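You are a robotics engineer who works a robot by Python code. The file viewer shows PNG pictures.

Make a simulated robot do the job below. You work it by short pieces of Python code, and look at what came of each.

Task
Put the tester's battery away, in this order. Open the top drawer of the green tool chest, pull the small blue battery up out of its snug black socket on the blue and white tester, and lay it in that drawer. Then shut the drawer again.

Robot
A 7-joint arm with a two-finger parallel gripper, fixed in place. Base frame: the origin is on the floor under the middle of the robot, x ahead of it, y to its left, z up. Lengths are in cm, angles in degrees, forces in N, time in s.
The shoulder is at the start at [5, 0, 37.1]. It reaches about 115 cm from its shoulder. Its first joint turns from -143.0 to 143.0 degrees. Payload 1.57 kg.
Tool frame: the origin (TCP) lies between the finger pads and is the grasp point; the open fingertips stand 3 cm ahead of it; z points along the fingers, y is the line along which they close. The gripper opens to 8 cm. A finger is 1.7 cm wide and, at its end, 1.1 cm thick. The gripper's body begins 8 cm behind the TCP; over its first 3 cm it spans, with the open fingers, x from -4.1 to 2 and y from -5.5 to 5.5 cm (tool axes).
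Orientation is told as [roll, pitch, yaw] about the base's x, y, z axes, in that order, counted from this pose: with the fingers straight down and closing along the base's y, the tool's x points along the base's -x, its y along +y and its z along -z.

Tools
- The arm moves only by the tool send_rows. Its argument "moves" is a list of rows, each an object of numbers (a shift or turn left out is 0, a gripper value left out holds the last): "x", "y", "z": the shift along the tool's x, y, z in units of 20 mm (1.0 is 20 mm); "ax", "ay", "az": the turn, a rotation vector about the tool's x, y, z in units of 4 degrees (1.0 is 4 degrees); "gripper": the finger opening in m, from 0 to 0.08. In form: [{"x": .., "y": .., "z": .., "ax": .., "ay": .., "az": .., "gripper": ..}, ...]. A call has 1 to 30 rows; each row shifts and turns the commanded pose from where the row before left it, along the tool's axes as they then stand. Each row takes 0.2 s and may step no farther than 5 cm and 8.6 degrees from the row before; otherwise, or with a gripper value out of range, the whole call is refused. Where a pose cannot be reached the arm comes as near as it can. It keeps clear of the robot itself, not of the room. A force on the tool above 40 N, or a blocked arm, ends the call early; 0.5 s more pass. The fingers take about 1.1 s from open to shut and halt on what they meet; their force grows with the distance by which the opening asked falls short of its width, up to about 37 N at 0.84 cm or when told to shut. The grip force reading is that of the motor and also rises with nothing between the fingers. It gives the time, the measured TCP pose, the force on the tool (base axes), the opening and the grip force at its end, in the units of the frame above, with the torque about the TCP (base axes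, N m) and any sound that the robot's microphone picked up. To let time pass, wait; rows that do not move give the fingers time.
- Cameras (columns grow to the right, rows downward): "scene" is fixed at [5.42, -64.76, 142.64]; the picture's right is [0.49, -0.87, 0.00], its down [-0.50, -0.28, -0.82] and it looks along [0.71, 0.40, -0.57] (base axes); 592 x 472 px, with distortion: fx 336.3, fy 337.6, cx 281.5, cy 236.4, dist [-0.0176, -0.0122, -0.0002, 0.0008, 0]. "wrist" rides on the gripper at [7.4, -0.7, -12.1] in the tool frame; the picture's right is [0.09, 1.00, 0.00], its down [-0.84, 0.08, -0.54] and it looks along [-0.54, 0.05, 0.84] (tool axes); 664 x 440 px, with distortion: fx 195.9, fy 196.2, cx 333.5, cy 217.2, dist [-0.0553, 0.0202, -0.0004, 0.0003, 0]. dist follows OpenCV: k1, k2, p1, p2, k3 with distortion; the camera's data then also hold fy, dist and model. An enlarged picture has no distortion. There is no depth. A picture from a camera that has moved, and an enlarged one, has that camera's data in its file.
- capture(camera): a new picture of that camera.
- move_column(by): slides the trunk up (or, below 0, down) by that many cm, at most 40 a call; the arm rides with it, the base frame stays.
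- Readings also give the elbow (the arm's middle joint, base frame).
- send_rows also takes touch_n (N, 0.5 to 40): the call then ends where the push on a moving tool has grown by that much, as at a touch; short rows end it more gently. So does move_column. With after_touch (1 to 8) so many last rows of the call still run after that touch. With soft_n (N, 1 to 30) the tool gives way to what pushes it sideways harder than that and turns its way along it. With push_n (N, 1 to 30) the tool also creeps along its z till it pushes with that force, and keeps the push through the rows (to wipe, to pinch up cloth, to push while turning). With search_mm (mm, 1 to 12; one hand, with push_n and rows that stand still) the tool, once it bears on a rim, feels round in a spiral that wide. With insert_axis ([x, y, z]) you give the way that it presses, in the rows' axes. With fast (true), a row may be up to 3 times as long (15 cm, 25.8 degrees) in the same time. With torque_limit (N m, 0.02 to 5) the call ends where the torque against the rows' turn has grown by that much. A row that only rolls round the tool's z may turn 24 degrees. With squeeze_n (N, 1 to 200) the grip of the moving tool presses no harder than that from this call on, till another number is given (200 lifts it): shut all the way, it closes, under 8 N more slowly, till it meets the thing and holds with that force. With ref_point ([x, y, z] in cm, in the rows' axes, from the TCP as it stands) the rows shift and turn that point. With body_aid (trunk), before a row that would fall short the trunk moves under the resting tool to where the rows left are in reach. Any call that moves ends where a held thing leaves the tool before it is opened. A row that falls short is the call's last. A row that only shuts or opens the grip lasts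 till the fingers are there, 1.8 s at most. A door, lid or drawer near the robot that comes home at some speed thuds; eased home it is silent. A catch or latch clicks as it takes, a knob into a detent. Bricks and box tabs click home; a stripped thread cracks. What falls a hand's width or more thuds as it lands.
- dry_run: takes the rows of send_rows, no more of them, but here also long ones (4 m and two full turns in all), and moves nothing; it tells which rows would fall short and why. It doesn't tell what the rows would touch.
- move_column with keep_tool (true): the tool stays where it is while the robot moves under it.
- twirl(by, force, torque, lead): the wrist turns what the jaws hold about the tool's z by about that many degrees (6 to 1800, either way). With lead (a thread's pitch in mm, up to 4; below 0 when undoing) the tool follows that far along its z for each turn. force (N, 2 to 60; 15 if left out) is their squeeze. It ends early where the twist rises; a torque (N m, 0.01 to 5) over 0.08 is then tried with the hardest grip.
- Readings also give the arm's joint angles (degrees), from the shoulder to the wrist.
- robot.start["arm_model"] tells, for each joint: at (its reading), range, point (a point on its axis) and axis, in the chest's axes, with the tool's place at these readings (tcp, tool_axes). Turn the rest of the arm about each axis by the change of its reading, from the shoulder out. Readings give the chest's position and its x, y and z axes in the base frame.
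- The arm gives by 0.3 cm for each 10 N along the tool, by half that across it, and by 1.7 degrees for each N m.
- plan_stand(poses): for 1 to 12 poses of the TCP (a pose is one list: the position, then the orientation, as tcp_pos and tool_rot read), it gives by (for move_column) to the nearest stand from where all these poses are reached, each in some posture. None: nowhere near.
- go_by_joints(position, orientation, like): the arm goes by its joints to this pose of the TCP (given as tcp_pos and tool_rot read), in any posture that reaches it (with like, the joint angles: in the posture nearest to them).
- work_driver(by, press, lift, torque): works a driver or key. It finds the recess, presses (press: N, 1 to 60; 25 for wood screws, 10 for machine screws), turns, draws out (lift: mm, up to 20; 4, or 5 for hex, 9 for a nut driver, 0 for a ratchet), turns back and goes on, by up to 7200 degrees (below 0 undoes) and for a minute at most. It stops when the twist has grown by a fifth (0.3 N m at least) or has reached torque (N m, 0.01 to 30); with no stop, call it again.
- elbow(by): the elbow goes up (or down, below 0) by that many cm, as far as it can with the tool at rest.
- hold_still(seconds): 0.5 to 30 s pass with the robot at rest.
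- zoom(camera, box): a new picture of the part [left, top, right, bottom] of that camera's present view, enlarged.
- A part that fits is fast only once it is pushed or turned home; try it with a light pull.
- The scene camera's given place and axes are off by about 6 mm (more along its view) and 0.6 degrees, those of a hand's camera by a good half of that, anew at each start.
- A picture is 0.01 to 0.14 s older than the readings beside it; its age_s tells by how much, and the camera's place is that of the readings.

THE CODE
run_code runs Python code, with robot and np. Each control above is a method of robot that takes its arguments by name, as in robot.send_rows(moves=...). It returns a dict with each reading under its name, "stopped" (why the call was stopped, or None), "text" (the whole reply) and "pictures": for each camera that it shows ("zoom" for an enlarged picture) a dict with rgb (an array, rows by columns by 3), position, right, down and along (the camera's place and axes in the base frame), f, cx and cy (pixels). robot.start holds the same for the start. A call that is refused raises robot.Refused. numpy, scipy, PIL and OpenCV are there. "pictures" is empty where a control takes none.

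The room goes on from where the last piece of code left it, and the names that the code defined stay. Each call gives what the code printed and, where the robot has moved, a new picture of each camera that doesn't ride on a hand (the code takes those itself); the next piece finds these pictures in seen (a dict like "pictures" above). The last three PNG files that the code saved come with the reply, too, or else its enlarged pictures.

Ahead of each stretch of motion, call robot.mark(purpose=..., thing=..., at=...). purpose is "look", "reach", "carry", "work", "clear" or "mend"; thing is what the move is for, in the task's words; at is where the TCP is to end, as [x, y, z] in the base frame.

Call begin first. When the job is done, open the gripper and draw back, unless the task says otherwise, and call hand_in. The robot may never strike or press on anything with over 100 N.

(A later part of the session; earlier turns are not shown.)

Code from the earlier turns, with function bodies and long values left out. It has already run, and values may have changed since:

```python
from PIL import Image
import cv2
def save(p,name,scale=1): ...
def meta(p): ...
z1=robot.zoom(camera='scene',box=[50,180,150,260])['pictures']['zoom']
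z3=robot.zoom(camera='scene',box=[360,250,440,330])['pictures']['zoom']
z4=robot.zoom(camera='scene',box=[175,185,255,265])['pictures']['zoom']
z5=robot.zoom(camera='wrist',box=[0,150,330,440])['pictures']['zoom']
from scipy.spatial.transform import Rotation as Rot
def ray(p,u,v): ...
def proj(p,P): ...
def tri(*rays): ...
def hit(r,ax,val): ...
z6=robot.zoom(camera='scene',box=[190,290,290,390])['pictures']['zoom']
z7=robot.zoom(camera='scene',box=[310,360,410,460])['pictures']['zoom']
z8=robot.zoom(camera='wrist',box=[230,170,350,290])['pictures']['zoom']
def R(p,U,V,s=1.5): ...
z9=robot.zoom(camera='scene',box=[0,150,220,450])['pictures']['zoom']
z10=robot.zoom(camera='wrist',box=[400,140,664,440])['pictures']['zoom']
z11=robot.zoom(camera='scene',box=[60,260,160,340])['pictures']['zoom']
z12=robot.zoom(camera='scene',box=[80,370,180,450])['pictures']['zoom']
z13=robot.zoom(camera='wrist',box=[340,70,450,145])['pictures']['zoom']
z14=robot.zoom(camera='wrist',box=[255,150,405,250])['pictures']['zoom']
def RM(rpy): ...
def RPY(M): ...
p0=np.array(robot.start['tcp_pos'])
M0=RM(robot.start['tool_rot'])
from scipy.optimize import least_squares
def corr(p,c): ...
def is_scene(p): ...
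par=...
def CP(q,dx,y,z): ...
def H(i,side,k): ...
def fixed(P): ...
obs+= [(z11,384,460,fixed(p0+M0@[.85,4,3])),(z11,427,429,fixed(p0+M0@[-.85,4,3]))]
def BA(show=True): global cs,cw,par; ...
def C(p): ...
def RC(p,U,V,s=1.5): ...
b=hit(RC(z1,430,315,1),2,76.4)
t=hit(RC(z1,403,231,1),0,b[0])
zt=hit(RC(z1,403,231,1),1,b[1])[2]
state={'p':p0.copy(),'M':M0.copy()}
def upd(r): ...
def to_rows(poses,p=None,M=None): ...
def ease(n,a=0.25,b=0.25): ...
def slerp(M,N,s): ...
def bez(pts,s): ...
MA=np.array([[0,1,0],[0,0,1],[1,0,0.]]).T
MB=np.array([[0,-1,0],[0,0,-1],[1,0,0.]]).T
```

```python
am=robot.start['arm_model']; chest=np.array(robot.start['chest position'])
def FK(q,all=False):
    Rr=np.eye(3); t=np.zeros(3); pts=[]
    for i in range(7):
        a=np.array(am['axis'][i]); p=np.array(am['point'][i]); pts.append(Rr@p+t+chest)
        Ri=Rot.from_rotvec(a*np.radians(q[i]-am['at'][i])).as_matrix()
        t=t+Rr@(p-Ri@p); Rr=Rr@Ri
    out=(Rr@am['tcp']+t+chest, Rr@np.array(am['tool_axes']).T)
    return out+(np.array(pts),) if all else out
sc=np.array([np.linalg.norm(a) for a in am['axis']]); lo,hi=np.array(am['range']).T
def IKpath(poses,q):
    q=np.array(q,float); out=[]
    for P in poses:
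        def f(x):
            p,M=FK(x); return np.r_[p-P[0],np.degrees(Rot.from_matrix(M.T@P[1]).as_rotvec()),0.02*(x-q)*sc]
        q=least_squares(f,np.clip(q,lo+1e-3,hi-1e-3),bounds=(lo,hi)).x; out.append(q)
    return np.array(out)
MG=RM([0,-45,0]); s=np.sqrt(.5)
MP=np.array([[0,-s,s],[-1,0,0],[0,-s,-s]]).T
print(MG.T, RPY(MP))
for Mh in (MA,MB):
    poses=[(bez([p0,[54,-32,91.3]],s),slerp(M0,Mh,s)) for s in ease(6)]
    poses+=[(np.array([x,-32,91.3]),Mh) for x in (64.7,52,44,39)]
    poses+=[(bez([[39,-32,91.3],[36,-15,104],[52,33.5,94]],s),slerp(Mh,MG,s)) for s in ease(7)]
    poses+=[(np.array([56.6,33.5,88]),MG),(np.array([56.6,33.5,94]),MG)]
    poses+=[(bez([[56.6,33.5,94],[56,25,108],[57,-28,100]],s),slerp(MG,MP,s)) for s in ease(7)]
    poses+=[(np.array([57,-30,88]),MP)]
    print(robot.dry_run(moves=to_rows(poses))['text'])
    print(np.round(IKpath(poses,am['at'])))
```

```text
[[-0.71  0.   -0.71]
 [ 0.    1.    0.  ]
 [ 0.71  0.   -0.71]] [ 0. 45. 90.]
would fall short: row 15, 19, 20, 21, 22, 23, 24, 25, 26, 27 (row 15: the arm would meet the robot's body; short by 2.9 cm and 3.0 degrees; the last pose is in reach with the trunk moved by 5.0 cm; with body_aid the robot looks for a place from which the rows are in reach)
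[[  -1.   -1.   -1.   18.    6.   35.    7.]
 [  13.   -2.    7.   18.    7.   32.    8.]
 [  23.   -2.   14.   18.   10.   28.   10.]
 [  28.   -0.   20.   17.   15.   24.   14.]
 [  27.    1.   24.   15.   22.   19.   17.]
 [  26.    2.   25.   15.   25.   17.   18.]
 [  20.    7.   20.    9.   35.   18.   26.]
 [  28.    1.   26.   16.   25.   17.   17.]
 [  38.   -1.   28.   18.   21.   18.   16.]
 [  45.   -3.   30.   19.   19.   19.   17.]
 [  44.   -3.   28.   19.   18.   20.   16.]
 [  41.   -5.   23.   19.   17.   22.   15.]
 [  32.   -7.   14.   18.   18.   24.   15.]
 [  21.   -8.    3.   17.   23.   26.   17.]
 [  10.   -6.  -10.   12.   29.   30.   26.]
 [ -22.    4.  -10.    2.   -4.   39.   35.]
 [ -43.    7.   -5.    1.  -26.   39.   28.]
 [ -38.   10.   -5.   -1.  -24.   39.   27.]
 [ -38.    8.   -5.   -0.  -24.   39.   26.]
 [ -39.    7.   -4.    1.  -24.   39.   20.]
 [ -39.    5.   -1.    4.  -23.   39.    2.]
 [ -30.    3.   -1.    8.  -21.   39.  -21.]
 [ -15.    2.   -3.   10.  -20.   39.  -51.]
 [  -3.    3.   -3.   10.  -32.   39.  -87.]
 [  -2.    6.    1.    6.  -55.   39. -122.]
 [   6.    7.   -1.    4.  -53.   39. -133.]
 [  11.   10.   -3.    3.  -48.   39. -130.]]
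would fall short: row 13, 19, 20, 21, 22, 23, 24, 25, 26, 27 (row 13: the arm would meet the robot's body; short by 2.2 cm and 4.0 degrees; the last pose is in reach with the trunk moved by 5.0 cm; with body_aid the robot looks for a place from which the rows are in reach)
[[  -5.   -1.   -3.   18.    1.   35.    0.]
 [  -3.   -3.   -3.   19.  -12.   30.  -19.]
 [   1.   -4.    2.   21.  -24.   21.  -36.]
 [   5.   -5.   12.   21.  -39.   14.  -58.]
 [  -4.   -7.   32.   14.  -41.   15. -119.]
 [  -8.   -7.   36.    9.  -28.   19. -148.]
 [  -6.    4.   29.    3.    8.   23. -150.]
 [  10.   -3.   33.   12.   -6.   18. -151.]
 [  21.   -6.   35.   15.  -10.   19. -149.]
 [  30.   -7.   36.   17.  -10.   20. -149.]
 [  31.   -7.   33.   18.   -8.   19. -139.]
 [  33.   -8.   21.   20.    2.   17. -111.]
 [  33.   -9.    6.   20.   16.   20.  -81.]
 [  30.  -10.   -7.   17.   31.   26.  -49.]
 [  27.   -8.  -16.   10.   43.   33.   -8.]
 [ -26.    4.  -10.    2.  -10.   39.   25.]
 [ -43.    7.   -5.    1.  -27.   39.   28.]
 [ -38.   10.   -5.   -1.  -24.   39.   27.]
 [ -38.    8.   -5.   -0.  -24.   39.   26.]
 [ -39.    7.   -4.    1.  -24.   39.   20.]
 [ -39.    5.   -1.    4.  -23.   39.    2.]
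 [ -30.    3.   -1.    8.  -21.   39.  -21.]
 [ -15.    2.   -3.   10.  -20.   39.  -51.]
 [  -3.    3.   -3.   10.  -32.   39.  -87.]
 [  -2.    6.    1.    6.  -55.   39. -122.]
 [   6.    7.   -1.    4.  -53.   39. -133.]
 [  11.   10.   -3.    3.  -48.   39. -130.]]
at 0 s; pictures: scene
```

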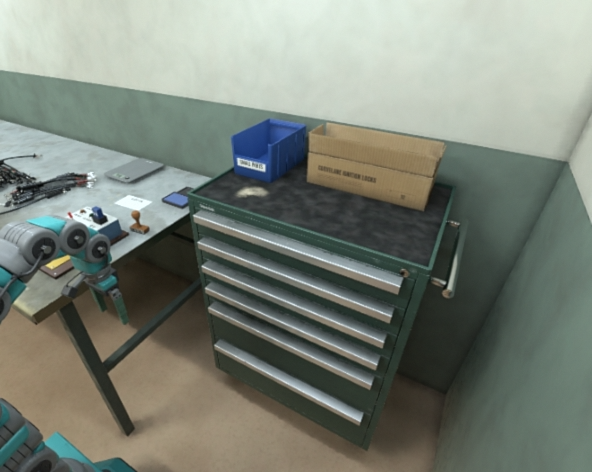

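```python
def PL(p,M): return [float(v) for v in np.r_[p,RPY(M)]]
print(robot.plan_stand(poses=[PL([64.7,-32,91.3],MA),PL([39,-32,91.3],MA),PL([56.6,33.5,88],MG),PL([56.6,33.5,94],MG),PL([54,0,101],slerp(MG,MP,.5)),PL([57,-20,99],MP),PL([57,-25,88],MP)])['text'])
chest=np.array(robot.start['chest position'])+[0,0,11]
Mh=MA
poses=[(bez([p0+[0,0,11],[54,-32,91.3]],s),slerp(M0,Mh,s)) for s in ease(6)]
poses+=[(np.array([x,-32,91.3]),Mh) for x in (64.7,52,44,39)]
poses+=[(bez([[39,-32,91.3],[38,-20,108],[52,33.5,94]],s),slerp(Mh,MG,s)) for s in ease(7)]
poses+=[(np.array([56.6,33.5,88]),MG),(np.array([56.6,33.5,94]),MG)]
poses+=[(bez([[56.6,33.5,94],[56,25,104],[57,-28,99]],s),slerp(MG,MP,s)) for s in ease(7)]
poses+=[(np.array([57,-30,88]),MP)]
Q=IKpath(poses,am['at'])
for q,P in zip(Q,poses):
    p,M,pts=FK(q,True); print(np.round(q),P[0],round(np.linalg.norm(p-P[0]),1),'elbow',pts[3])
```

```text
by: None
[-1. -1. -1. 19.  6. 34.  7.] [40.06  3.9  85.21] 0.0 elbow [ 14.29   0.9  110.19]
[14. -2.  7. 20.  6. 29.  6.] [43.28 -4.39 86.61] 0.0 elbow [ 11.41  -7.35 109.76]
[25. -1. 15. 20.  9. 24.  5.] [ 46.5  -12.67  88.02] 0.0 elbow [  8.92 -14.94 106.75]
[30.  1. 23. 20. 13. 20.  4.] [ 49.71 -20.95  89.43] 0.0 elbow [  7.47 -21.31 101.49]
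[28.  2. 32. 19. 20. 15. -0.] [ 52.93 -29.24  90.83] 0.0 elbow [  8.06 -25.71  94.28]
[25.  2. 35. 18. 22. 14. -3.] [ 54.  -32.   91.3] 0.0 elbow [  8.98 -26.49  91.55]
[13.  7. 30. 13. 35. 15.  0.] [ 64.7 -32.   91.3] 0.1 elbow [ 20.12 -24.69  91.25]
[29.  2. 35. 19. 23. 14. -4.] [ 52.  -32.   91.3] 0.1 elbow [  7.   -26.59  91.69]
[44.  1. 36. 23. 22. 14. -6.] [ 44.  -32.   91.3] 0.0 elbow [ -0.75 -25.55  91.96]
[53.  1. 36. 24. 22. 16. -6.] [ 39.  -32.   91.3] 0.0 elbow [ -5.23 -23.89  92.21]
[53. -0. 34. 24. 22. 17. -5.] [ 38.94 -30.58  93.02] 0.0 elbow [ -5.13 -22.75  94.66]
[50. -3. 27. 23. 21. 19. -4.] [ 39.27 -24.87  97.09] 0.0 elbow [ -4.4  -18.53 100.79]
[41. -6. 19. 23. 21. 19. -3.] [ 40.65 -15.45  99.79] 0.0 elbow [ -2.76 -12.06 106.61]
[26. -7.  6. 23. 26. 20.  1.] [ 43.11  -3.06 100.31] 0.0 elbow [  0.39  -2.62 110.8 ]
[  8.  -7. -11.  19.  33.  23.  14.] [46.65 12.3  98.62] 0.0 elbow [  5.3    9.32 109.7 ]
[ -2.  -1. -20.  11.  28.  29.  35.] [50.53 27.84 95.42] 0.1 elbow [ 13.89  16.15 104.64]
[ -9.   3. -20.   5.  17.  34.  42.] [52.  33.5 94. ] 0.1 elbow [ 19.82  17.91 101.56]
[ -6.   5. -22.   6.  17.  31.  43.] [56.6 33.5 88. ] 0.0 elbow [22.94 18.55 98.86]
[-14.   7. -16.   2.   4.  36.  39.] [56.6 33.5 94. ] 0.2 elbow [25.61 18.24 98.68]
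[-22.   9. -11.  -0.  -6.  39.  29.] [56.54 32.45 95.04] 0.2 elbow [27.05 18.82 98.01]
[-36.   7.  -2.   4. -19.  39.   5.] [56.42 27.74 97.62] 3.6 elbow [ 24.53  16.48 101.99]
[-30.   5.  -0.   8. -20.  39. -19.] [56.38 19.29 99.64] 7.8 elbow [ 23.22  11.45 104.96]
[-17.   4.  -2.  10. -21.  39. -47.] [ 56.45   7.66 100.59] 10.4 elbow [ 23.07   7.74 106.07]
[ -5.   5.  -3.  10. -31.  39. -81.] [ 56.64  -7.16 100.46] 9.5 elbow [ 25.49   4.51 105.28]
[  -1.    8.    0.    6.  -51.   39. -116.] [ 56.9 -22.4  99.5] 6.0 elbow [ 31.2    0.47 101.43]
[   8.    9.   -2.    4.  -50.   39. -128.] [ 57. -28.  99.] 5.1 elbow [33.67 -2.05 99.03]
[   9.   12.   -1.    3.  -48.   38. -125.] [ 57 -30  88] 0.0 elbow [37.2  -3.93 94.61]
at 0 s; pictures: scene
```

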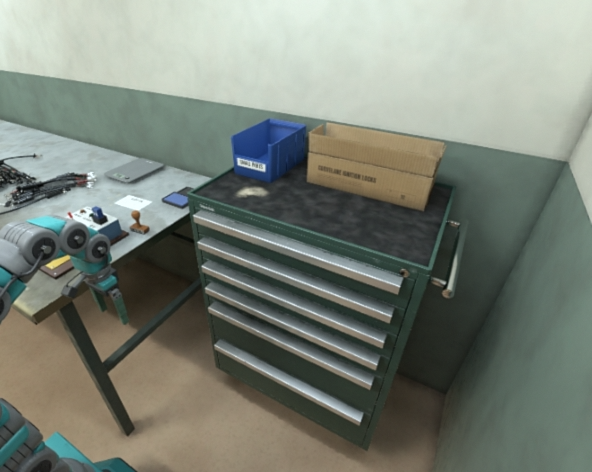

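```python
def ori(az,el,roll):
    # az: heading of the fingers, el: below level, roll 0 = camera underneath
    return Rot.from_euler('z',az,degrees=True).as_matrix()@RM([0,-(90-el),0])@Rot.from_euler('z',roll,degrees=True).as_matrix()
print(np.abs(ori(0,0,90)-MA).max(), np.abs(ori(-90,45,180)-MP).max())
tests={'handle':PL([64.7,-32,91.3],MA),'open':PL([36,-32,91.3],MA),'grasp':PL([56.6,33.5,88],MG),'lift':PL([56.6,33.5,93],MG),
'mid':PL([54,5,100],ori(-10,25,-90)),'over':PL([54,-22,98],ori(-40,38,-170)),'place':PL([57,-28,88],ori(-45,45,180)),'place94':PL([55,-26,94],ori(-45,45,180)),'place0':PL([59,-28,88],ori(0,45,180))}
for k,v in tests.items(): print(k,robot.plan_stand(poses=[v])['text'])
print(robot.plan_stand(poses=list(tests.values()))['text'])
```

```text
2.220446049250313e-16 3.086402105485806e-16
handle by: 0.0
open by: 0.0
grasp by: 10.0
lift by: 10.0
mid by: 10.0
over by: 10.0
place by: 10.0
place94 by: 10.0
place0 by: 10.0
by: 10.0
at 0 s; pictures: scene
```

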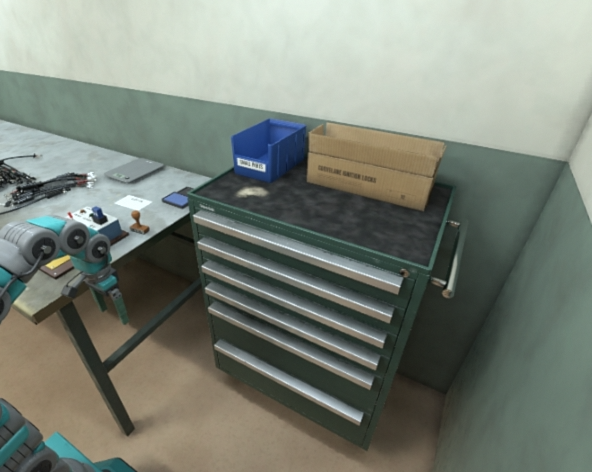

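```python
robot.mark(purpose='reach',thing='top drawer of the green tool chest',at=[56,-32,91.3])
r=upd(robot.move_column(by=11)); print(r['text'])
pA,MA0=state['p'].copy(),state['M'].copy()
S=ease(19,.2,.2)
poses=[(bez([pA,[42,-10,89],[46,-32,91.3],[56,-32,91.3]],s),slerp(MA0,MA,s),0.055) for s in S]
rows=to_rows(poses)
def chk(rows): print('max step',max(2*np.linalg.norm([r['x'],r['y'],r['z']]) for r in rows),max(4*np.linalg.norm([r['ax'],r['ay'],r['az']]) for r in rows),len(rows))
chk(rows)
print(robot.dry_run(moves=to_rows(poses+[(np.array([x,-32,91.3]),MA) for x in (60,64.7,60,55,50,45,40,36)]))['text'])
```

```text
time_s: 1.8
tcp_pos: [39.03, 6.67, 84.62]
tool_rot: [-0.1, 0.1, 0.0]
force: [-0.3, 0.5, -0.3]
moment: [-0.03, 0.01, -0.01]
gripper_width: 7.98
grasp_force: 0.1
joint angles: [-5.6, -0.8, -2.7, 18.3, 5.6, 36.4, 7.2]
elbow: [15.36, 3.77, 109.61]
trunk travel left (down, up): [-20.1, 0.9]
chest position: [-0.05, 0.14, 56.53]
chest axes: [[1.0, 0.0, -0.0004], [0.0, 1.0, -0.0013], [0.0004, 0.0013, 1.0]]
max step 3.627018959146546 7.896869224622786 19
every row is in reach
at 2 s; pictures: scene
```

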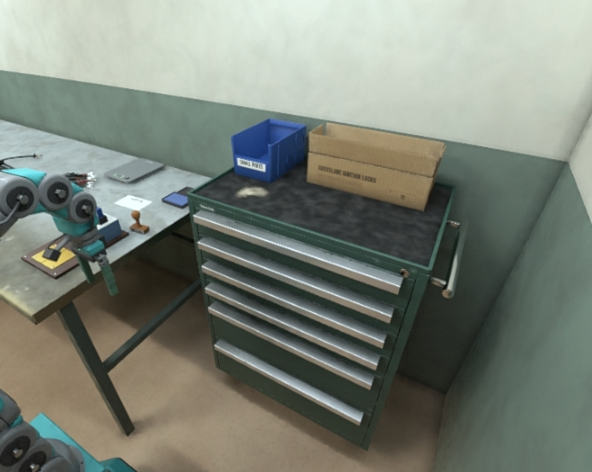

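```python
w1=robot.capture(camera='wrist')['pictures']['wrist']; save(w1,'w1.png',1.5)
w1z=robot.zoom(camera='wrist',box=[480,300,664,440])['pictures']['zoom']
r=upd(robot.send_rows(moves=rows)); print(r['text'])
w2=robot.capture(camera='wrist')['pictures']['wrist']
def overlay(p,segs,name,s=1.5):
    im=cv2.resize(p['rgb'],None,fx=s,fy=s,interpolation=cv2.INTER_CUBIC).copy(); q=C(p)
    for a,b in segs:
        for t in np.linspace(0,1,40):
            P=np.array(a)*(1-t)+np.array(b)*t; d=P-q['position']
            if d@q['along']<0.35*np.linalg.norm(d): continue
            uv=(proj(q,P)+.5)*s-.5; cv2.circle(im,(int(round(uv[0])),int(round(uv[1]))),1,(255,0,0),-1)
    Image.fromarray(im).save(name)
hs=[(H(i,'L',k)(par),H(i,'R',k)(par)) for i in (1,2) for k in ('ft','fb')]
overlay(w2,hs,'w2.png')
zt1=robot.zoom(camera='scene',box=[20,190,130,290])['pictures']['zoom']; save(zt1,'zt1.png',1.5)
```

```text
time_s: 6.5
tcp_pos: [56.07, -32.21, 91.41]
tool_rot: [90.0, 0.1, -90.4]
force: [-0.4, 0.3, -0.6]
moment: [0.03, -0.01, -0.03]
gripper_width: 5.5
grasp_force: 0.1
joint angles: [25.8, -1.5, 36.3, 25.5, 15.0, 4.7, 3.1]
elbow: [7.18, -26.41, 91.61]
joints allow a turn about the tool's z of: [210.0, -170.0]
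trunk travel left (down, up): [-20.1, 0.9]
chest position: [0.04, 0.07, 56.66]
chest axes: [[1.0, 0.0, -0.0001], [0.0, 1.0, 0.0007], [0.0001, -0.0007, 1.0]]
at 7 s; pictures: scene, w1.png, w2.png, zt1.png
```

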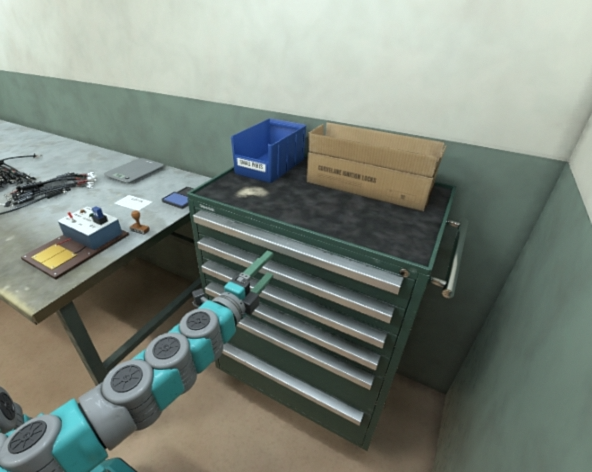

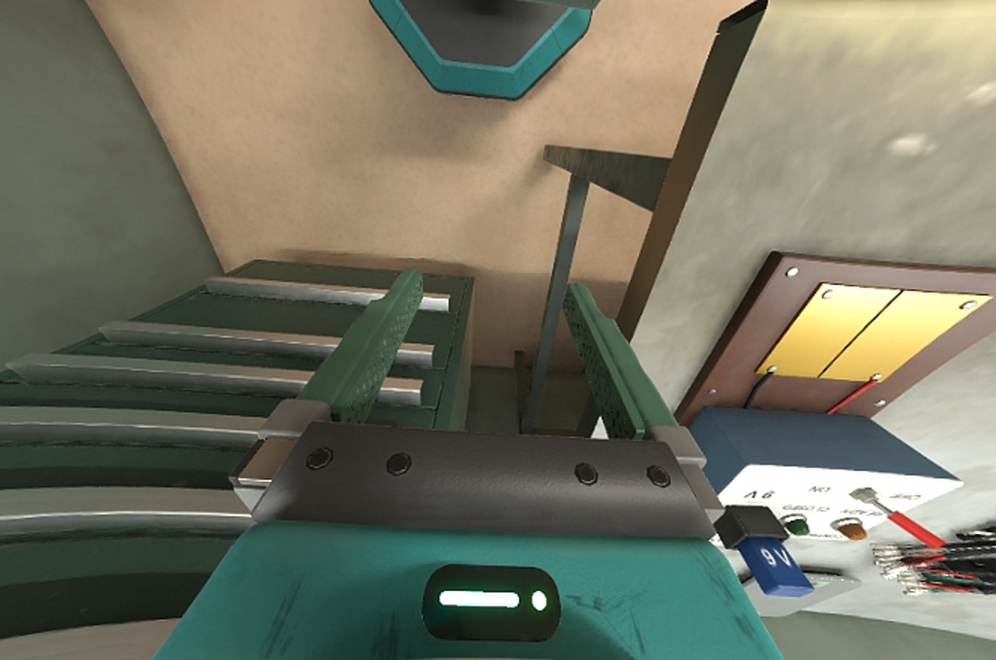

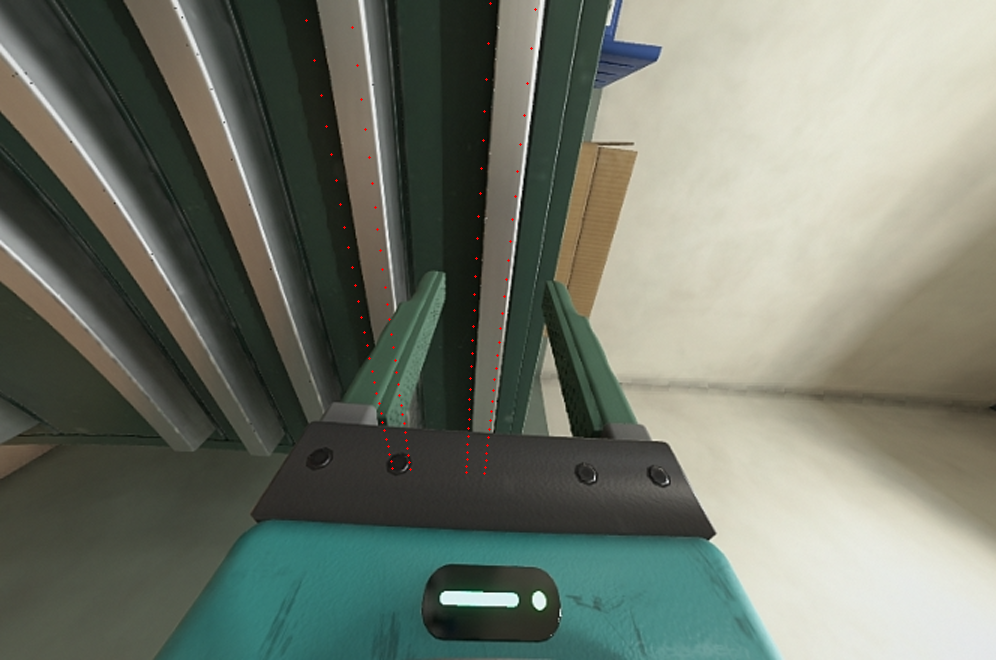

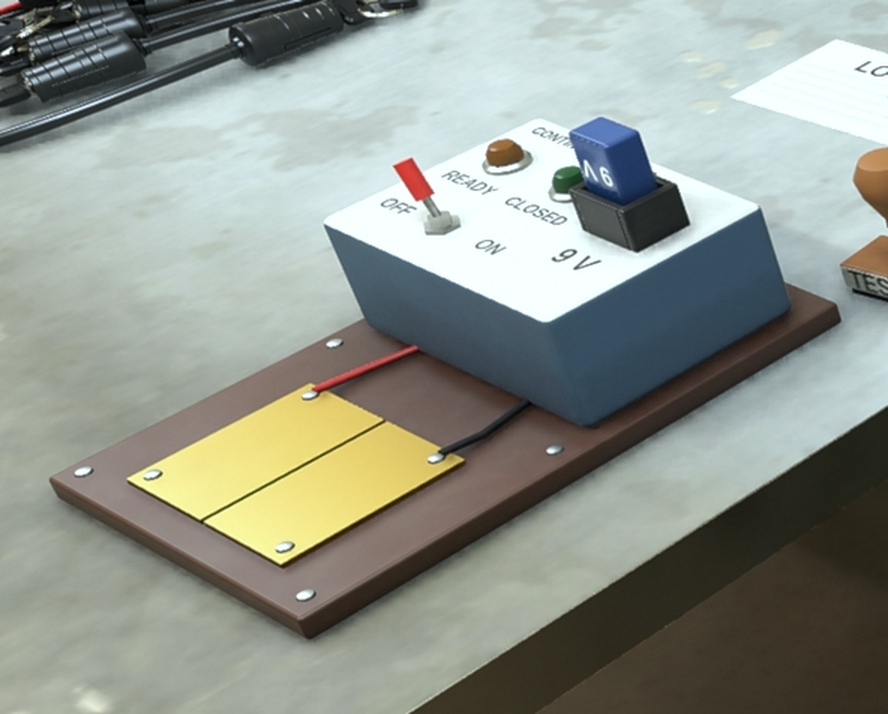

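```python
z15=robot.zoom(camera='scene',box=[215,225,315,305])['pictures']['zoom']; save(z15,'z15.png',1.5)
z16=robot.zoom(camera='wrist',box=[170,10,430,200])['pictures']['zoom']; overlay(z16,hs,'z16.png')
save(w1z,'w1z.png',1.5)
p2,M2=state['p'].copy(),state['M'].copy()
for t in [[.85,-2.75,3],[-.85,-2.75,3],[.85,2.75,3],[-.85,2.75,3]]:
    print((proj(C(z15),p2+M2@t)+.5)*1.5-.5)
```

```text
[471.54 407.73]
[524.64 428.58]
[469.37 249.15]
[524.59 269.45]
at 7 s; pictures: z15.png, z16.png, w1z.png
```

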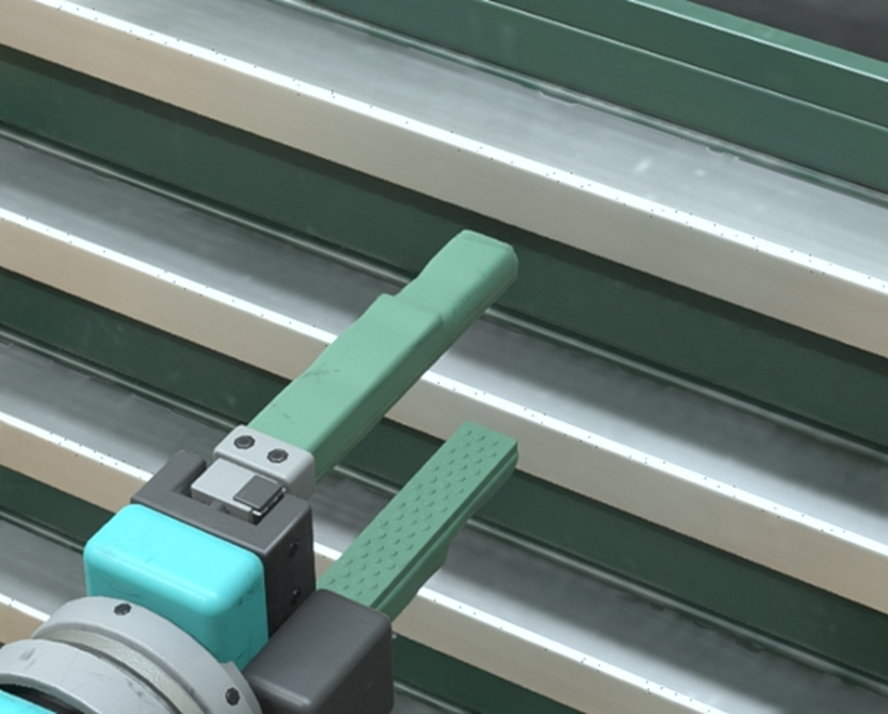

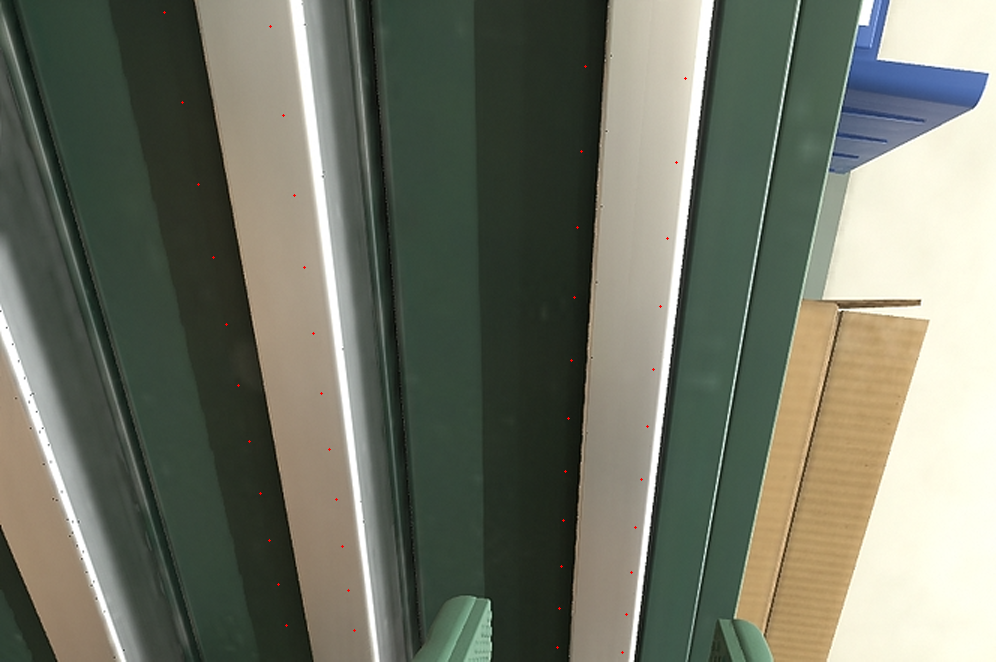

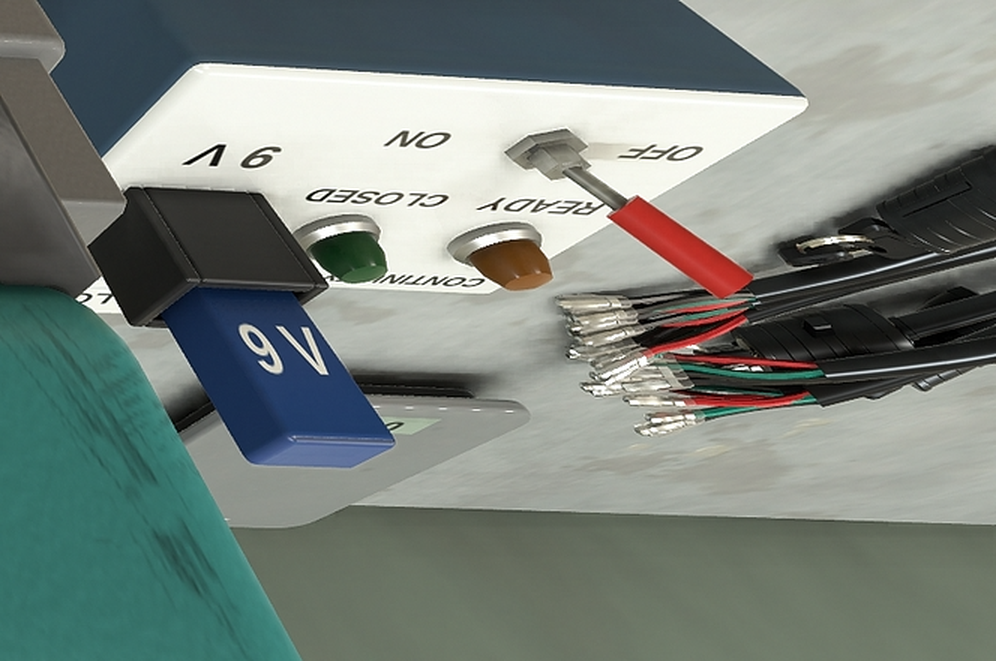

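```python
def addline(p,U,V,i,k):
    key='l%d'%len(par); par[key]=-28.
    obs.append((p,U,V,lambda q:CP(q,0,q[key],q['z%d'%i]-(q['lip'] if k=='fb' else 0))))
addline(z16,608,2,1,'fb');addline(z16,569,658,1,'fb');addline(z16,713,2,1,'ft');addline(z16,635,658,1,'ft')
addline(z16,195,2,2,'fb');addline(z16,310,658,2,'fb');addline(z16,299,2,2,'ft');addline(z16,377,658,2,'ft')
obs+=[(z15,466,420,fixed(p2+M2@[.85,-2.75,3])),(z15,518,440,fixed(p2+M2@[-.85,-2.75,3]))]
def addpt(name,views):
    P,_=tri(*[RC(*v) for v in views])
    for a,v in zip('xyz',P): par[name+a]=v
    for v in views: obs.append((*v,lambda q:np.array([q[name+'x'],q[name+'y'],q[name+'z']])))
addpt('tA',[(zt1,546,323),(w1z,196,62)])
addpt('tB',[(zt1,323,222),(w1z,810,98)])
addpt('sA',[(zt1,635,252),(w1z,143,187)])
BA()
```

```text
cs [ 0.42 -0.47  0.55  0.15 -0.   -0.82] cw [ 0.39  0.03 -0.05 -0.07  0.16 -0.25]
{'x0': (65.32, 0.09), 'yaw': (0.34, 0.14), 'yL': (-2.92, 0.08), 'yR': (-61.08, 0.11), 'z6': (34.78, 0.18), 'z5': (55.37, 0.11), 'z2': (83.51, 0.07), 'z1': (92.8, 0.05), 'dep': (3.36, 0.06), 'lip': (2.33, 0.04), 'yCL': (1.84, 0.18), 'yCR': (-66.0, 0.2), 'zb': (12.67, 0.32), 'lx1': (31.49, 0.15), 'lx2': (35.33, 0.16), 'ly': (18.97, 0.11), 'l16': (-19.49, 0.07), 'l17': (-36.2, 0.12), 'l18': (-19.26, 0.07), 'l19': (-35.97, 0.12), 'l20': (-20.38, 0.07), 'l21': (-37.1, 0.13), 'l22': (-20.16, 0.07), 'l23': (-36.89, 0.13), 'tAx': (49.48, 0.34), 'tAy': (26.1, 0.41), 'tAz': (84.82, 0.25), 'tBx': (49.78, 0.36), 'tBy': (42.56, 0.71), 'tBz': (84.56, 0.3), 'sAx': (54.96, 0.28), 'sAy': (27.74, 0.29), 'sAz': (84.96, 0.19)}
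[-1.  0. -1.  2. -1. -1. -1. -1. -0. -1. -1.  1. -1.  1. -3.  1.  1.  1.
  0.  0.  0. -0. -0.  1. -1. -1.  4.  0. -1.  3. -0. -1. -1. -0.  3. -0.
  0.  0. -1. -0. -1. -0.  1.  1. -0. -0. -1. -3. -0. -3.  1. -1. -0. -1.
  2.  1.  0.  0. -0. -1. -1. -0. -1. -1. -0.  0. -0. -0. -0.  1.  0.  1.
  1. -2.  0. -2. 11. -2. 11.  3. -2. -1. -1. -0. -1.  4.  2.  1.  1.  0.
 -2. -0.  1.  0. -3. -0. -2.  0.  1. -0. -2.  0. -1.  0. -1. -1.  0.  0.
  1.  3.  1.  1.  1.  0.  0. -0.  0.  0.  0.  0.]
at 7 s; pictures: none, as the robot has not moved
```

```python
def line(q,N=None,n=8,g=None,a=.25,b=.25):
    p,M=state['p'],state['M']; N=M if N is None else N
    return [(p+(np.array(q)-p)*s,slerp(M,N,s),g) for s in ease(n,a,b)]
tgt=[64.9,-32.2,91.7]
robot.mark(purpose='reach',thing='top drawer handle',at=tgt)
rows=to_rows(line(tgt,MA,7,a=.15,b=.5))+[dict(gripper=0.0)]
r=upd(robot.send_rows(moves=rows)); print(r['text'])
w3=robot.capture(camera='wrist')['pictures']['wrist']; save(w3,'w3.png',1.5)
z=robot.zoom(camera='scene',box=[240,205,340,285])['pictures']['zoom']; save(z,'z.png',1.5)
```

```text
time_s: 9.4
tcp_pos: [64.83, -31.91, 91.58]
tool_rot: [90.0, 0.2, -89.9]
force: [-1.6, 0.8, -1.1]
moment: [-0.19, -0.73, -0.38]
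gripper_width: 2.37
grasp_force: 36.7
joint angles: [13.1, 1.6, 31.7, 21.9, 40.3, 5.3, -13.8]
elbow: [15.59, -26.58, 92.89]
joints allow a turn about the tool's z of: [200.0, -180.0]
trunk travel left (down, up): [-20.1, 0.9]
chest position: [0.13, -0.05, 56.67]
chest axes: [[1.0, 0.0, -0.0011], [0.0, 1.0, 0.0009], [0.0011, -0.0009, 1.0]]
at 9 s; pictures: scene, w3.png, z.png
```

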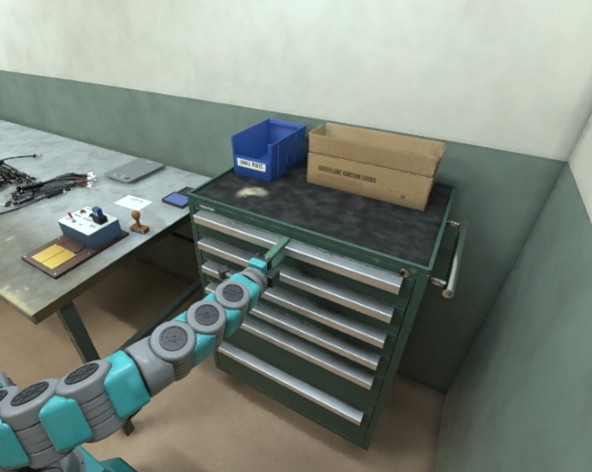

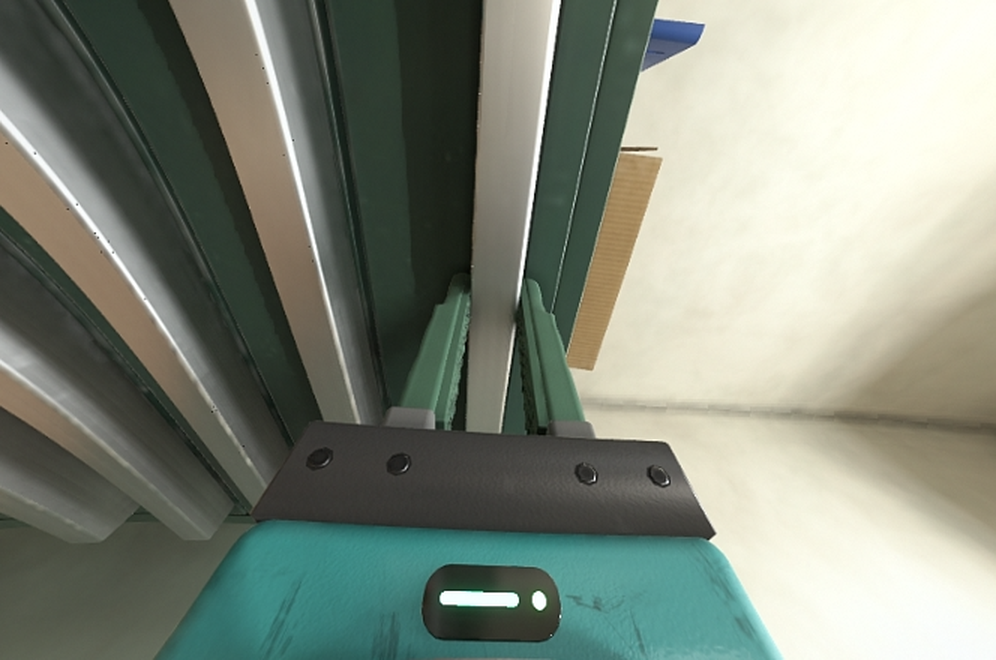

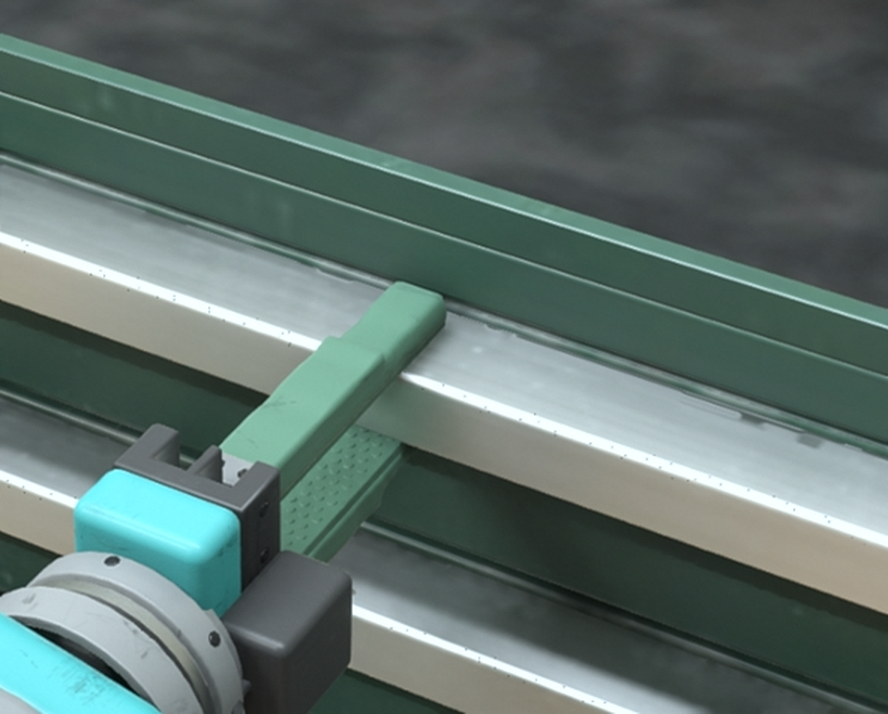

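```python
p_shut=state['p'].copy()
tgt=p_shut+[-23,0,0]
robot.mark(purpose='work',thing='top drawer of the green tool chest',at=[float(v) for v in tgt])
rows=to_rows(line(tgt,None,20,a=.35,b=.25)); chk(rows)
r=upd(robot.send_rows(moves=rows,soft_n=8)); print(r['text'])
w4=robot.capture(camera='wrist')['pictures']['wrist']; save(w4,'w4.png',1.5)
zd=robot.zoom(camera='scene',box=[100,180,420,420])['pictures']['zoom']; save(zd,'zd.png',1.5)
```

```text
max step 1.6428571428571463 0.0 20
time_s: 13.9
tcp_pos: [41.86, -32.02, 91.6]
tool_rot: [90.0, 0.0, -90.0]
force: [3.5, 3.9, -1.5]
moment: [0.28, 0.32, -0.12]
gripper_width: 2.39
grasp_force: 36.6
joint angles: [58.8, -2.7, 33.3, 30.1, 31.8, 10.5, -8.7]
elbow: [-4.81, -21.17, 93.16]
joints allow a turn about the tool's z of: [200.0, -170.0]
trunk travel left (down, up): [-20.1, 0.9]
chest position: [0.09, -0.02, 56.68]
chest axes: [[1.0, 0.0, -0.0003], [0.0, 1.0, 0.0004], [0.0003, -0.0004, 1.0]]
at 14 s; pictures: scene, w4.png, zd.png
```

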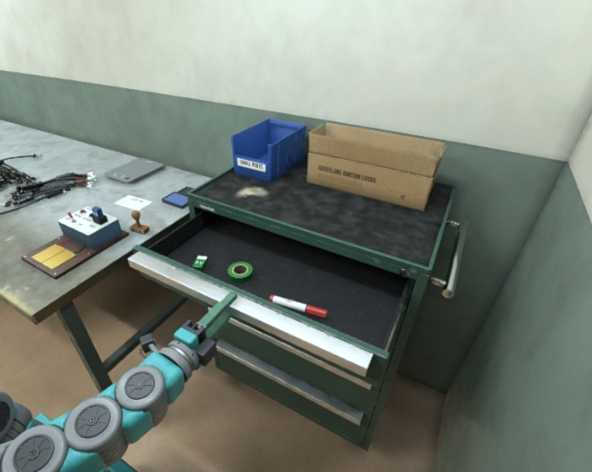

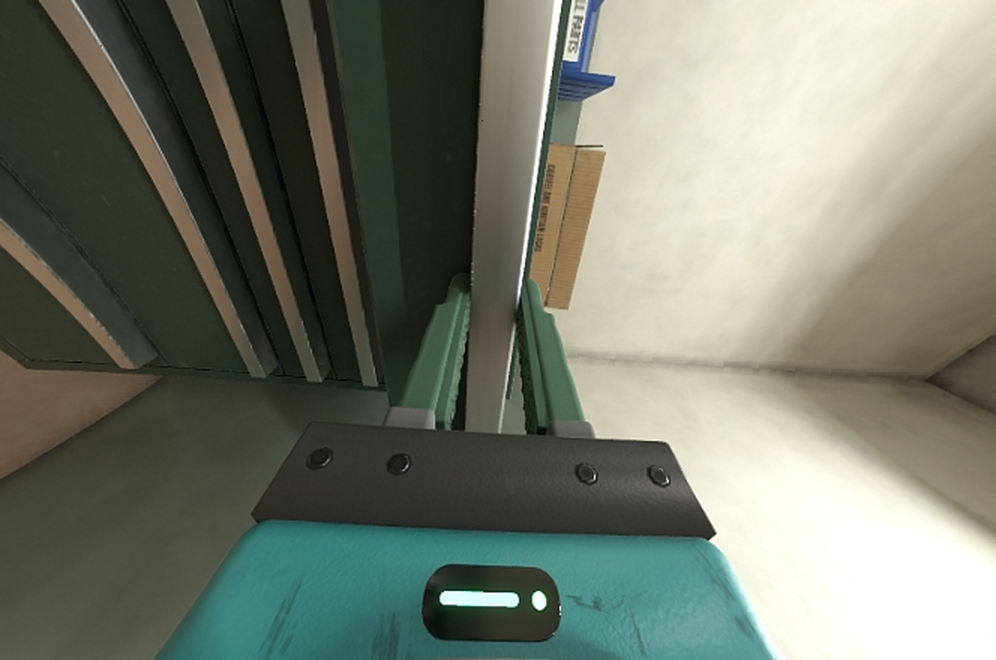

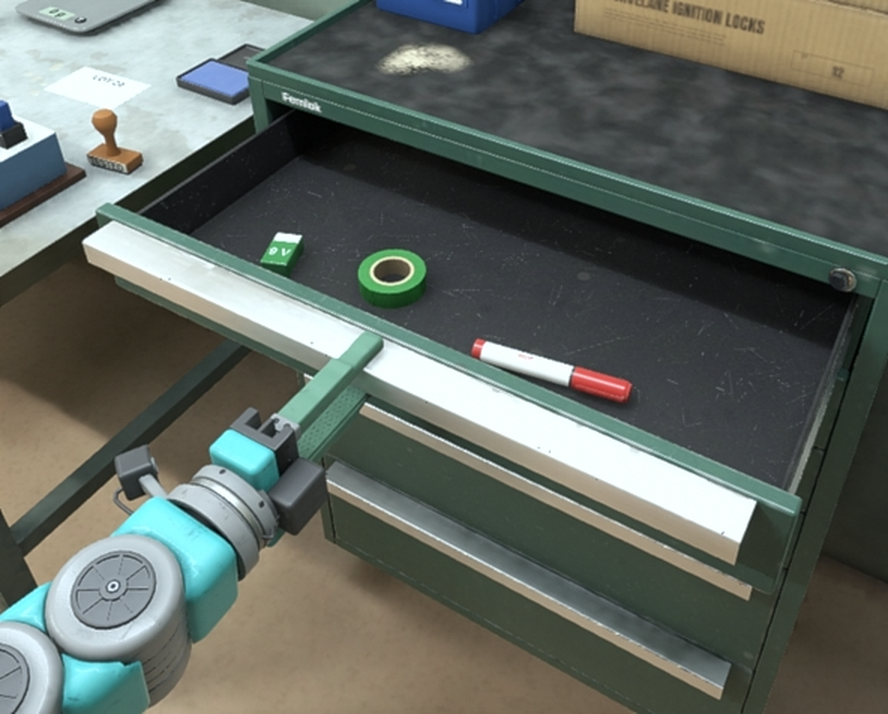

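```python
zd1=robot.zoom(camera='scene',box=[125,195,265,305])['pictures']['zoom']
im=np.clip((zd1['rgb']/255.)**0.6*255,0,255).astype(np.uint8); save({'rgb':im},'zd1.png',1.5)
zb=robot.zoom(camera='scene',box=[78,196,122,232])['pictures']['zoom']; save(zb,'zb.png',1.5)
for n,uv,zz in [('gbat',(283,250),87),('tape',(392,271),87.3),('marker a',(475,348),86.2),('marker b',(630,392),86.2)]:
    print(n,hit(RC(zd,*uv),2,zz))
```

```text
gbat [ 55.24 -13.2   87.  ]
tape [ 57.71 -24.13  87.3 ]
marker a [ 54.09 -35.26  86.2 ]
marker b [ 56.21 -48.65  86.2 ]
at 14 s; pictures: zd1.png, zb.png
```

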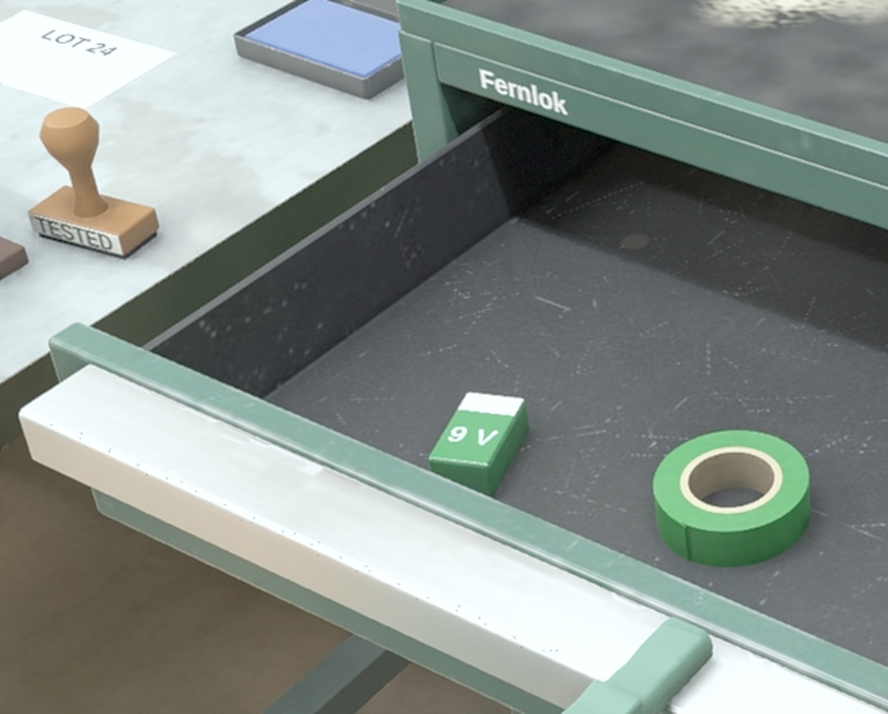

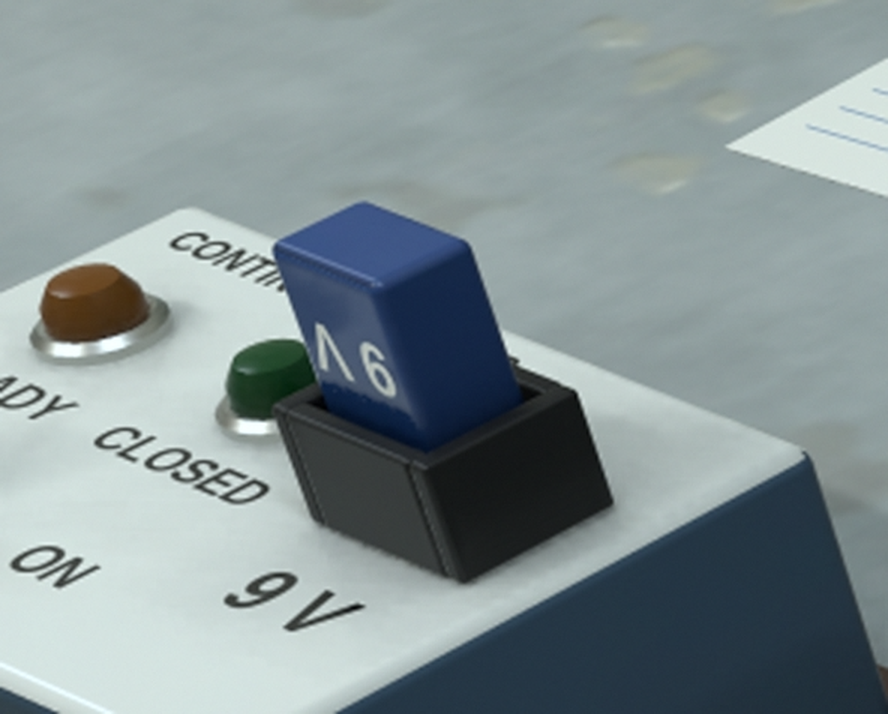

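```python
print('bat top near right',tri(RC(zb,376,287),RC(w1z,288,437)))
print('bat top near left',tri(RC(zb,272,245),RC(w1z,397,444)))
print('bat top far right',tri(RC(zb,469,241),RC(w1z,248,463)))
print('bat top far left',tri(RC(zb,363,199),RC(w1z,352,469)))
print('sock top near right',tri(RC(zb,424,467),RC(w1z,184,280)))
print('sock top near left',tri(RC(zb,272,405),RC(w1z,328,287)))
print('sock top far right',tri(RC(zb,576,391),RC(w1z,130,326)))
a=hit(RC(zd1,50,341),0,68.55-23); print('front top left',a, hit(RC(zd1,76,323),2,a[2]))
print('front bottom left',hit(RC(zd1,98,509),0,68.55-23))
for yy in (-1.5,-2,-2.5,-3):
    print(yy,'wall top',hit(RC(zd1,150,351),1,yy),hit(RC(zd1,500,112),1,yy),'floor',hit(RC(zd1,268,395),1,yy),hit(RC(zd1,515,217),1,yy))
print('post',hit(RC(zd1,433,42),0,68.55))
for zz in (86.5,87,87.5,88):
    c=[hit(RC(zd1,*uv),2,zz) for uv in [(429,459),(488,465),(524,398),(467,393)]]
    print(zz,[round(float(np.linalg.norm(c[i]-c[i-1])),2) for i in range(4)],np.mean(c,0))
```

```text
bat top near right (array([55.4 , 27.88, 90.01]), [0.06792850382639518, 0.0679285038263955])
bat top near left (array([55.38, 30.39, 90.05]), [0.04031762459658522, 0.04031762459657119])
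bat top far right (array([57.03, 27.91, 90.04]), [0.04051375296289196, 0.04051375296289968])
bat top far left (array([56.99, 30.42, 90.08]), [0.03527527336506158, 0.035275273365078])
sock top near right (array([54.79, 27.17, 87.26]), [0.08677172715660889, 0.08677172715661112])
sock top near left (array([54.81, 30.94, 87.23]), [0.061927135160734545, 0.06192713516072901])
sock top far right (array([57.51, 27.24, 87.24]), [0.04119209535992037, 0.04119209535993239])
front top left [45.55 -1.05 93.26] [46.87 -0.97 93.26]
front bottom left [45.55 -0.86 84.59]
-1.5 wall top [49.33 -1.5  90.5 ] [70.87 -1.5  90.83] floor [54.4 -1.5 84.8] [70.89 -1.5  84.81]
-2 wall top [48.99 -2.   90.91] [70.36 -2.   91.24] floor [54.02 -2.   85.26] [70.38 -2.   85.26]
-2.5 wall top [48.65 -2.5  91.32] [69.85 -2.5  91.65] floor [53.64 -2.5  85.71] [69.87 -2.5  85.72]
-3 wall top [48.31 -3.   91.73] [69.34 -3.   92.06] floor [53.25 -3.   86.17] [69.36 -3.   86.18]
post [68.55 -0.21 95.35]
86.5 [4.44, 2.51, 4.48, 2.51] [ 55.78 -12.49  86.5 ]
87 [4.4, 2.49, 4.44, 2.48] [ 55.34 -12.96  87.  ]
87.5 [4.36, 2.46, 4.4, 2.46] [ 54.9  -13.42  87.5 ]
88 [4.32, 2.44, 4.36, 2.44] [ 54.46 -13.89  88.  ]
at 14 s; pictures: none, as the robot has not moved
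```

```python
from scipy.interpolate import BSpline
def bspl(ctrl,n=400):
    ctrl=np.array(ctrl,float); k=min(3,len(ctrl)-1); m=len(ctrl)
    t=np.r_[np.zeros(k),np.linspace(0,1,m-k+1),np.ones(k)]
    P=BSpline(t,ctrl,k)(np.linspace(0,1,n)); L=np.r_[0,np.cumsum(np.linalg.norm(np.diff(P,axis=0),axis=1))]
    return (lambda s: np.array([np.interp(s*L[-1],L,P[:,i]) for i in range(3)])),L[-1]
def ramp(s,a,b): return float(np.clip((s-a)/(b-a),0,1))
tipG=np.array([56.3,29.15,88.3]); pG=tipG-3*MG[:,2]; pPre=pG-5*MG[:,2]; print(pG,pPre)
pc,Mc=state['p'].copy(),state['M'].copy()
f,L=bspl([pc,[37,-32,91.6],[35.5,-27,92],[36.5,-5,95],[42,20,97],[47,29,96.5],pPre]); print(L)
S=ease(24,.25,.2)
poses=[(f(s),slerp(Mc,MG,ramp(s,.09,.98))) for s in S]
for P in poses: print(P[0],'tip',P[0]+3*P[1][:,2])
rows=to_rows(poses); chk(rows)
print(robot.dry_run(moves=to_rows(poses+[(pG,MG),(pG+[0,0,2],MG),(pG+[0,0,4],MG)]))['text'])
```

```text
[54.18 29.15 90.42] [50.64 29.15 93.96]
69.67553367485057
[ 41.55 -32.02  91.6 ] tip [ 44.55 -32.02  91.6 ]
[ 40.61 -31.95  91.61] tip [ 43.61 -31.95  91.61]
[ 39.1  -31.61  91.63] tip [ 42.1  -31.61  91.63]
[ 37.35 -30.35  91.75] tip [ 40.35 -30.35  91.75]
[ 36.35 -27.77  92.03] tip [ 39.35 -27.72  91.98]
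[ 36.03 -24.37  92.43] tip [ 39.03 -24.23  92.27]
[ 35.99 -20.66  92.89] tip [ 38.97 -20.43  92.61]
[ 36.09 -16.94  93.36] tip [ 39.05 -16.64  92.95]
[ 36.32 -13.23  93.83] tip [ 39.24 -12.86  93.27]
[36.65 -9.53 94.27] tip [39.53 -9.1  93.57]
[37.07 -5.83 94.69] tip [39.91 -5.37 93.84]
[37.6  -2.14 95.08] tip [40.39 -1.66 94.08]
[38.21  1.53 95.43] tip [40.95  2.02 94.29]
[38.93  5.19 95.75] tip [41.6   5.68 94.47]
[39.73  8.84 96.04] tip [42.33  9.3  94.61]
[40.65 12.46 96.28] tip [43.18 12.89 94.72]
[41.68 16.06 96.46] tip [44.13 16.43 94.78]
[42.87 19.61 96.58] tip [45.25 19.91 94.78]
[44.3  23.07 96.56] tip [46.59 23.29 94.65]
[46.03 26.1  96.26] tip [48.25 26.23 94.25]
[47.82 28.04 95.6 ] tip [49.98 28.1  93.53]
[49.35 28.9  94.79] tip [51.48 28.91 92.67]
[50.32 29.13 94.18] tip [52.44 29.13 92.06]
[50.64 29.15 93.96] tip [52.76 29.15 91.84]
max step 3.7450462939979485 5.944123192459681 24
would fall short: row 15, 16, 17, 18, 19, 20, 21, 22, 23, 24, 25 (row 15: the arm would meet the robot's body; short by 3.5 cm and 6.0 degrees; another posture of the arm reaches the last pose; with body_aid the robot looks for a place from which the rows are in reach)
at 14 s; pictures: scene
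```

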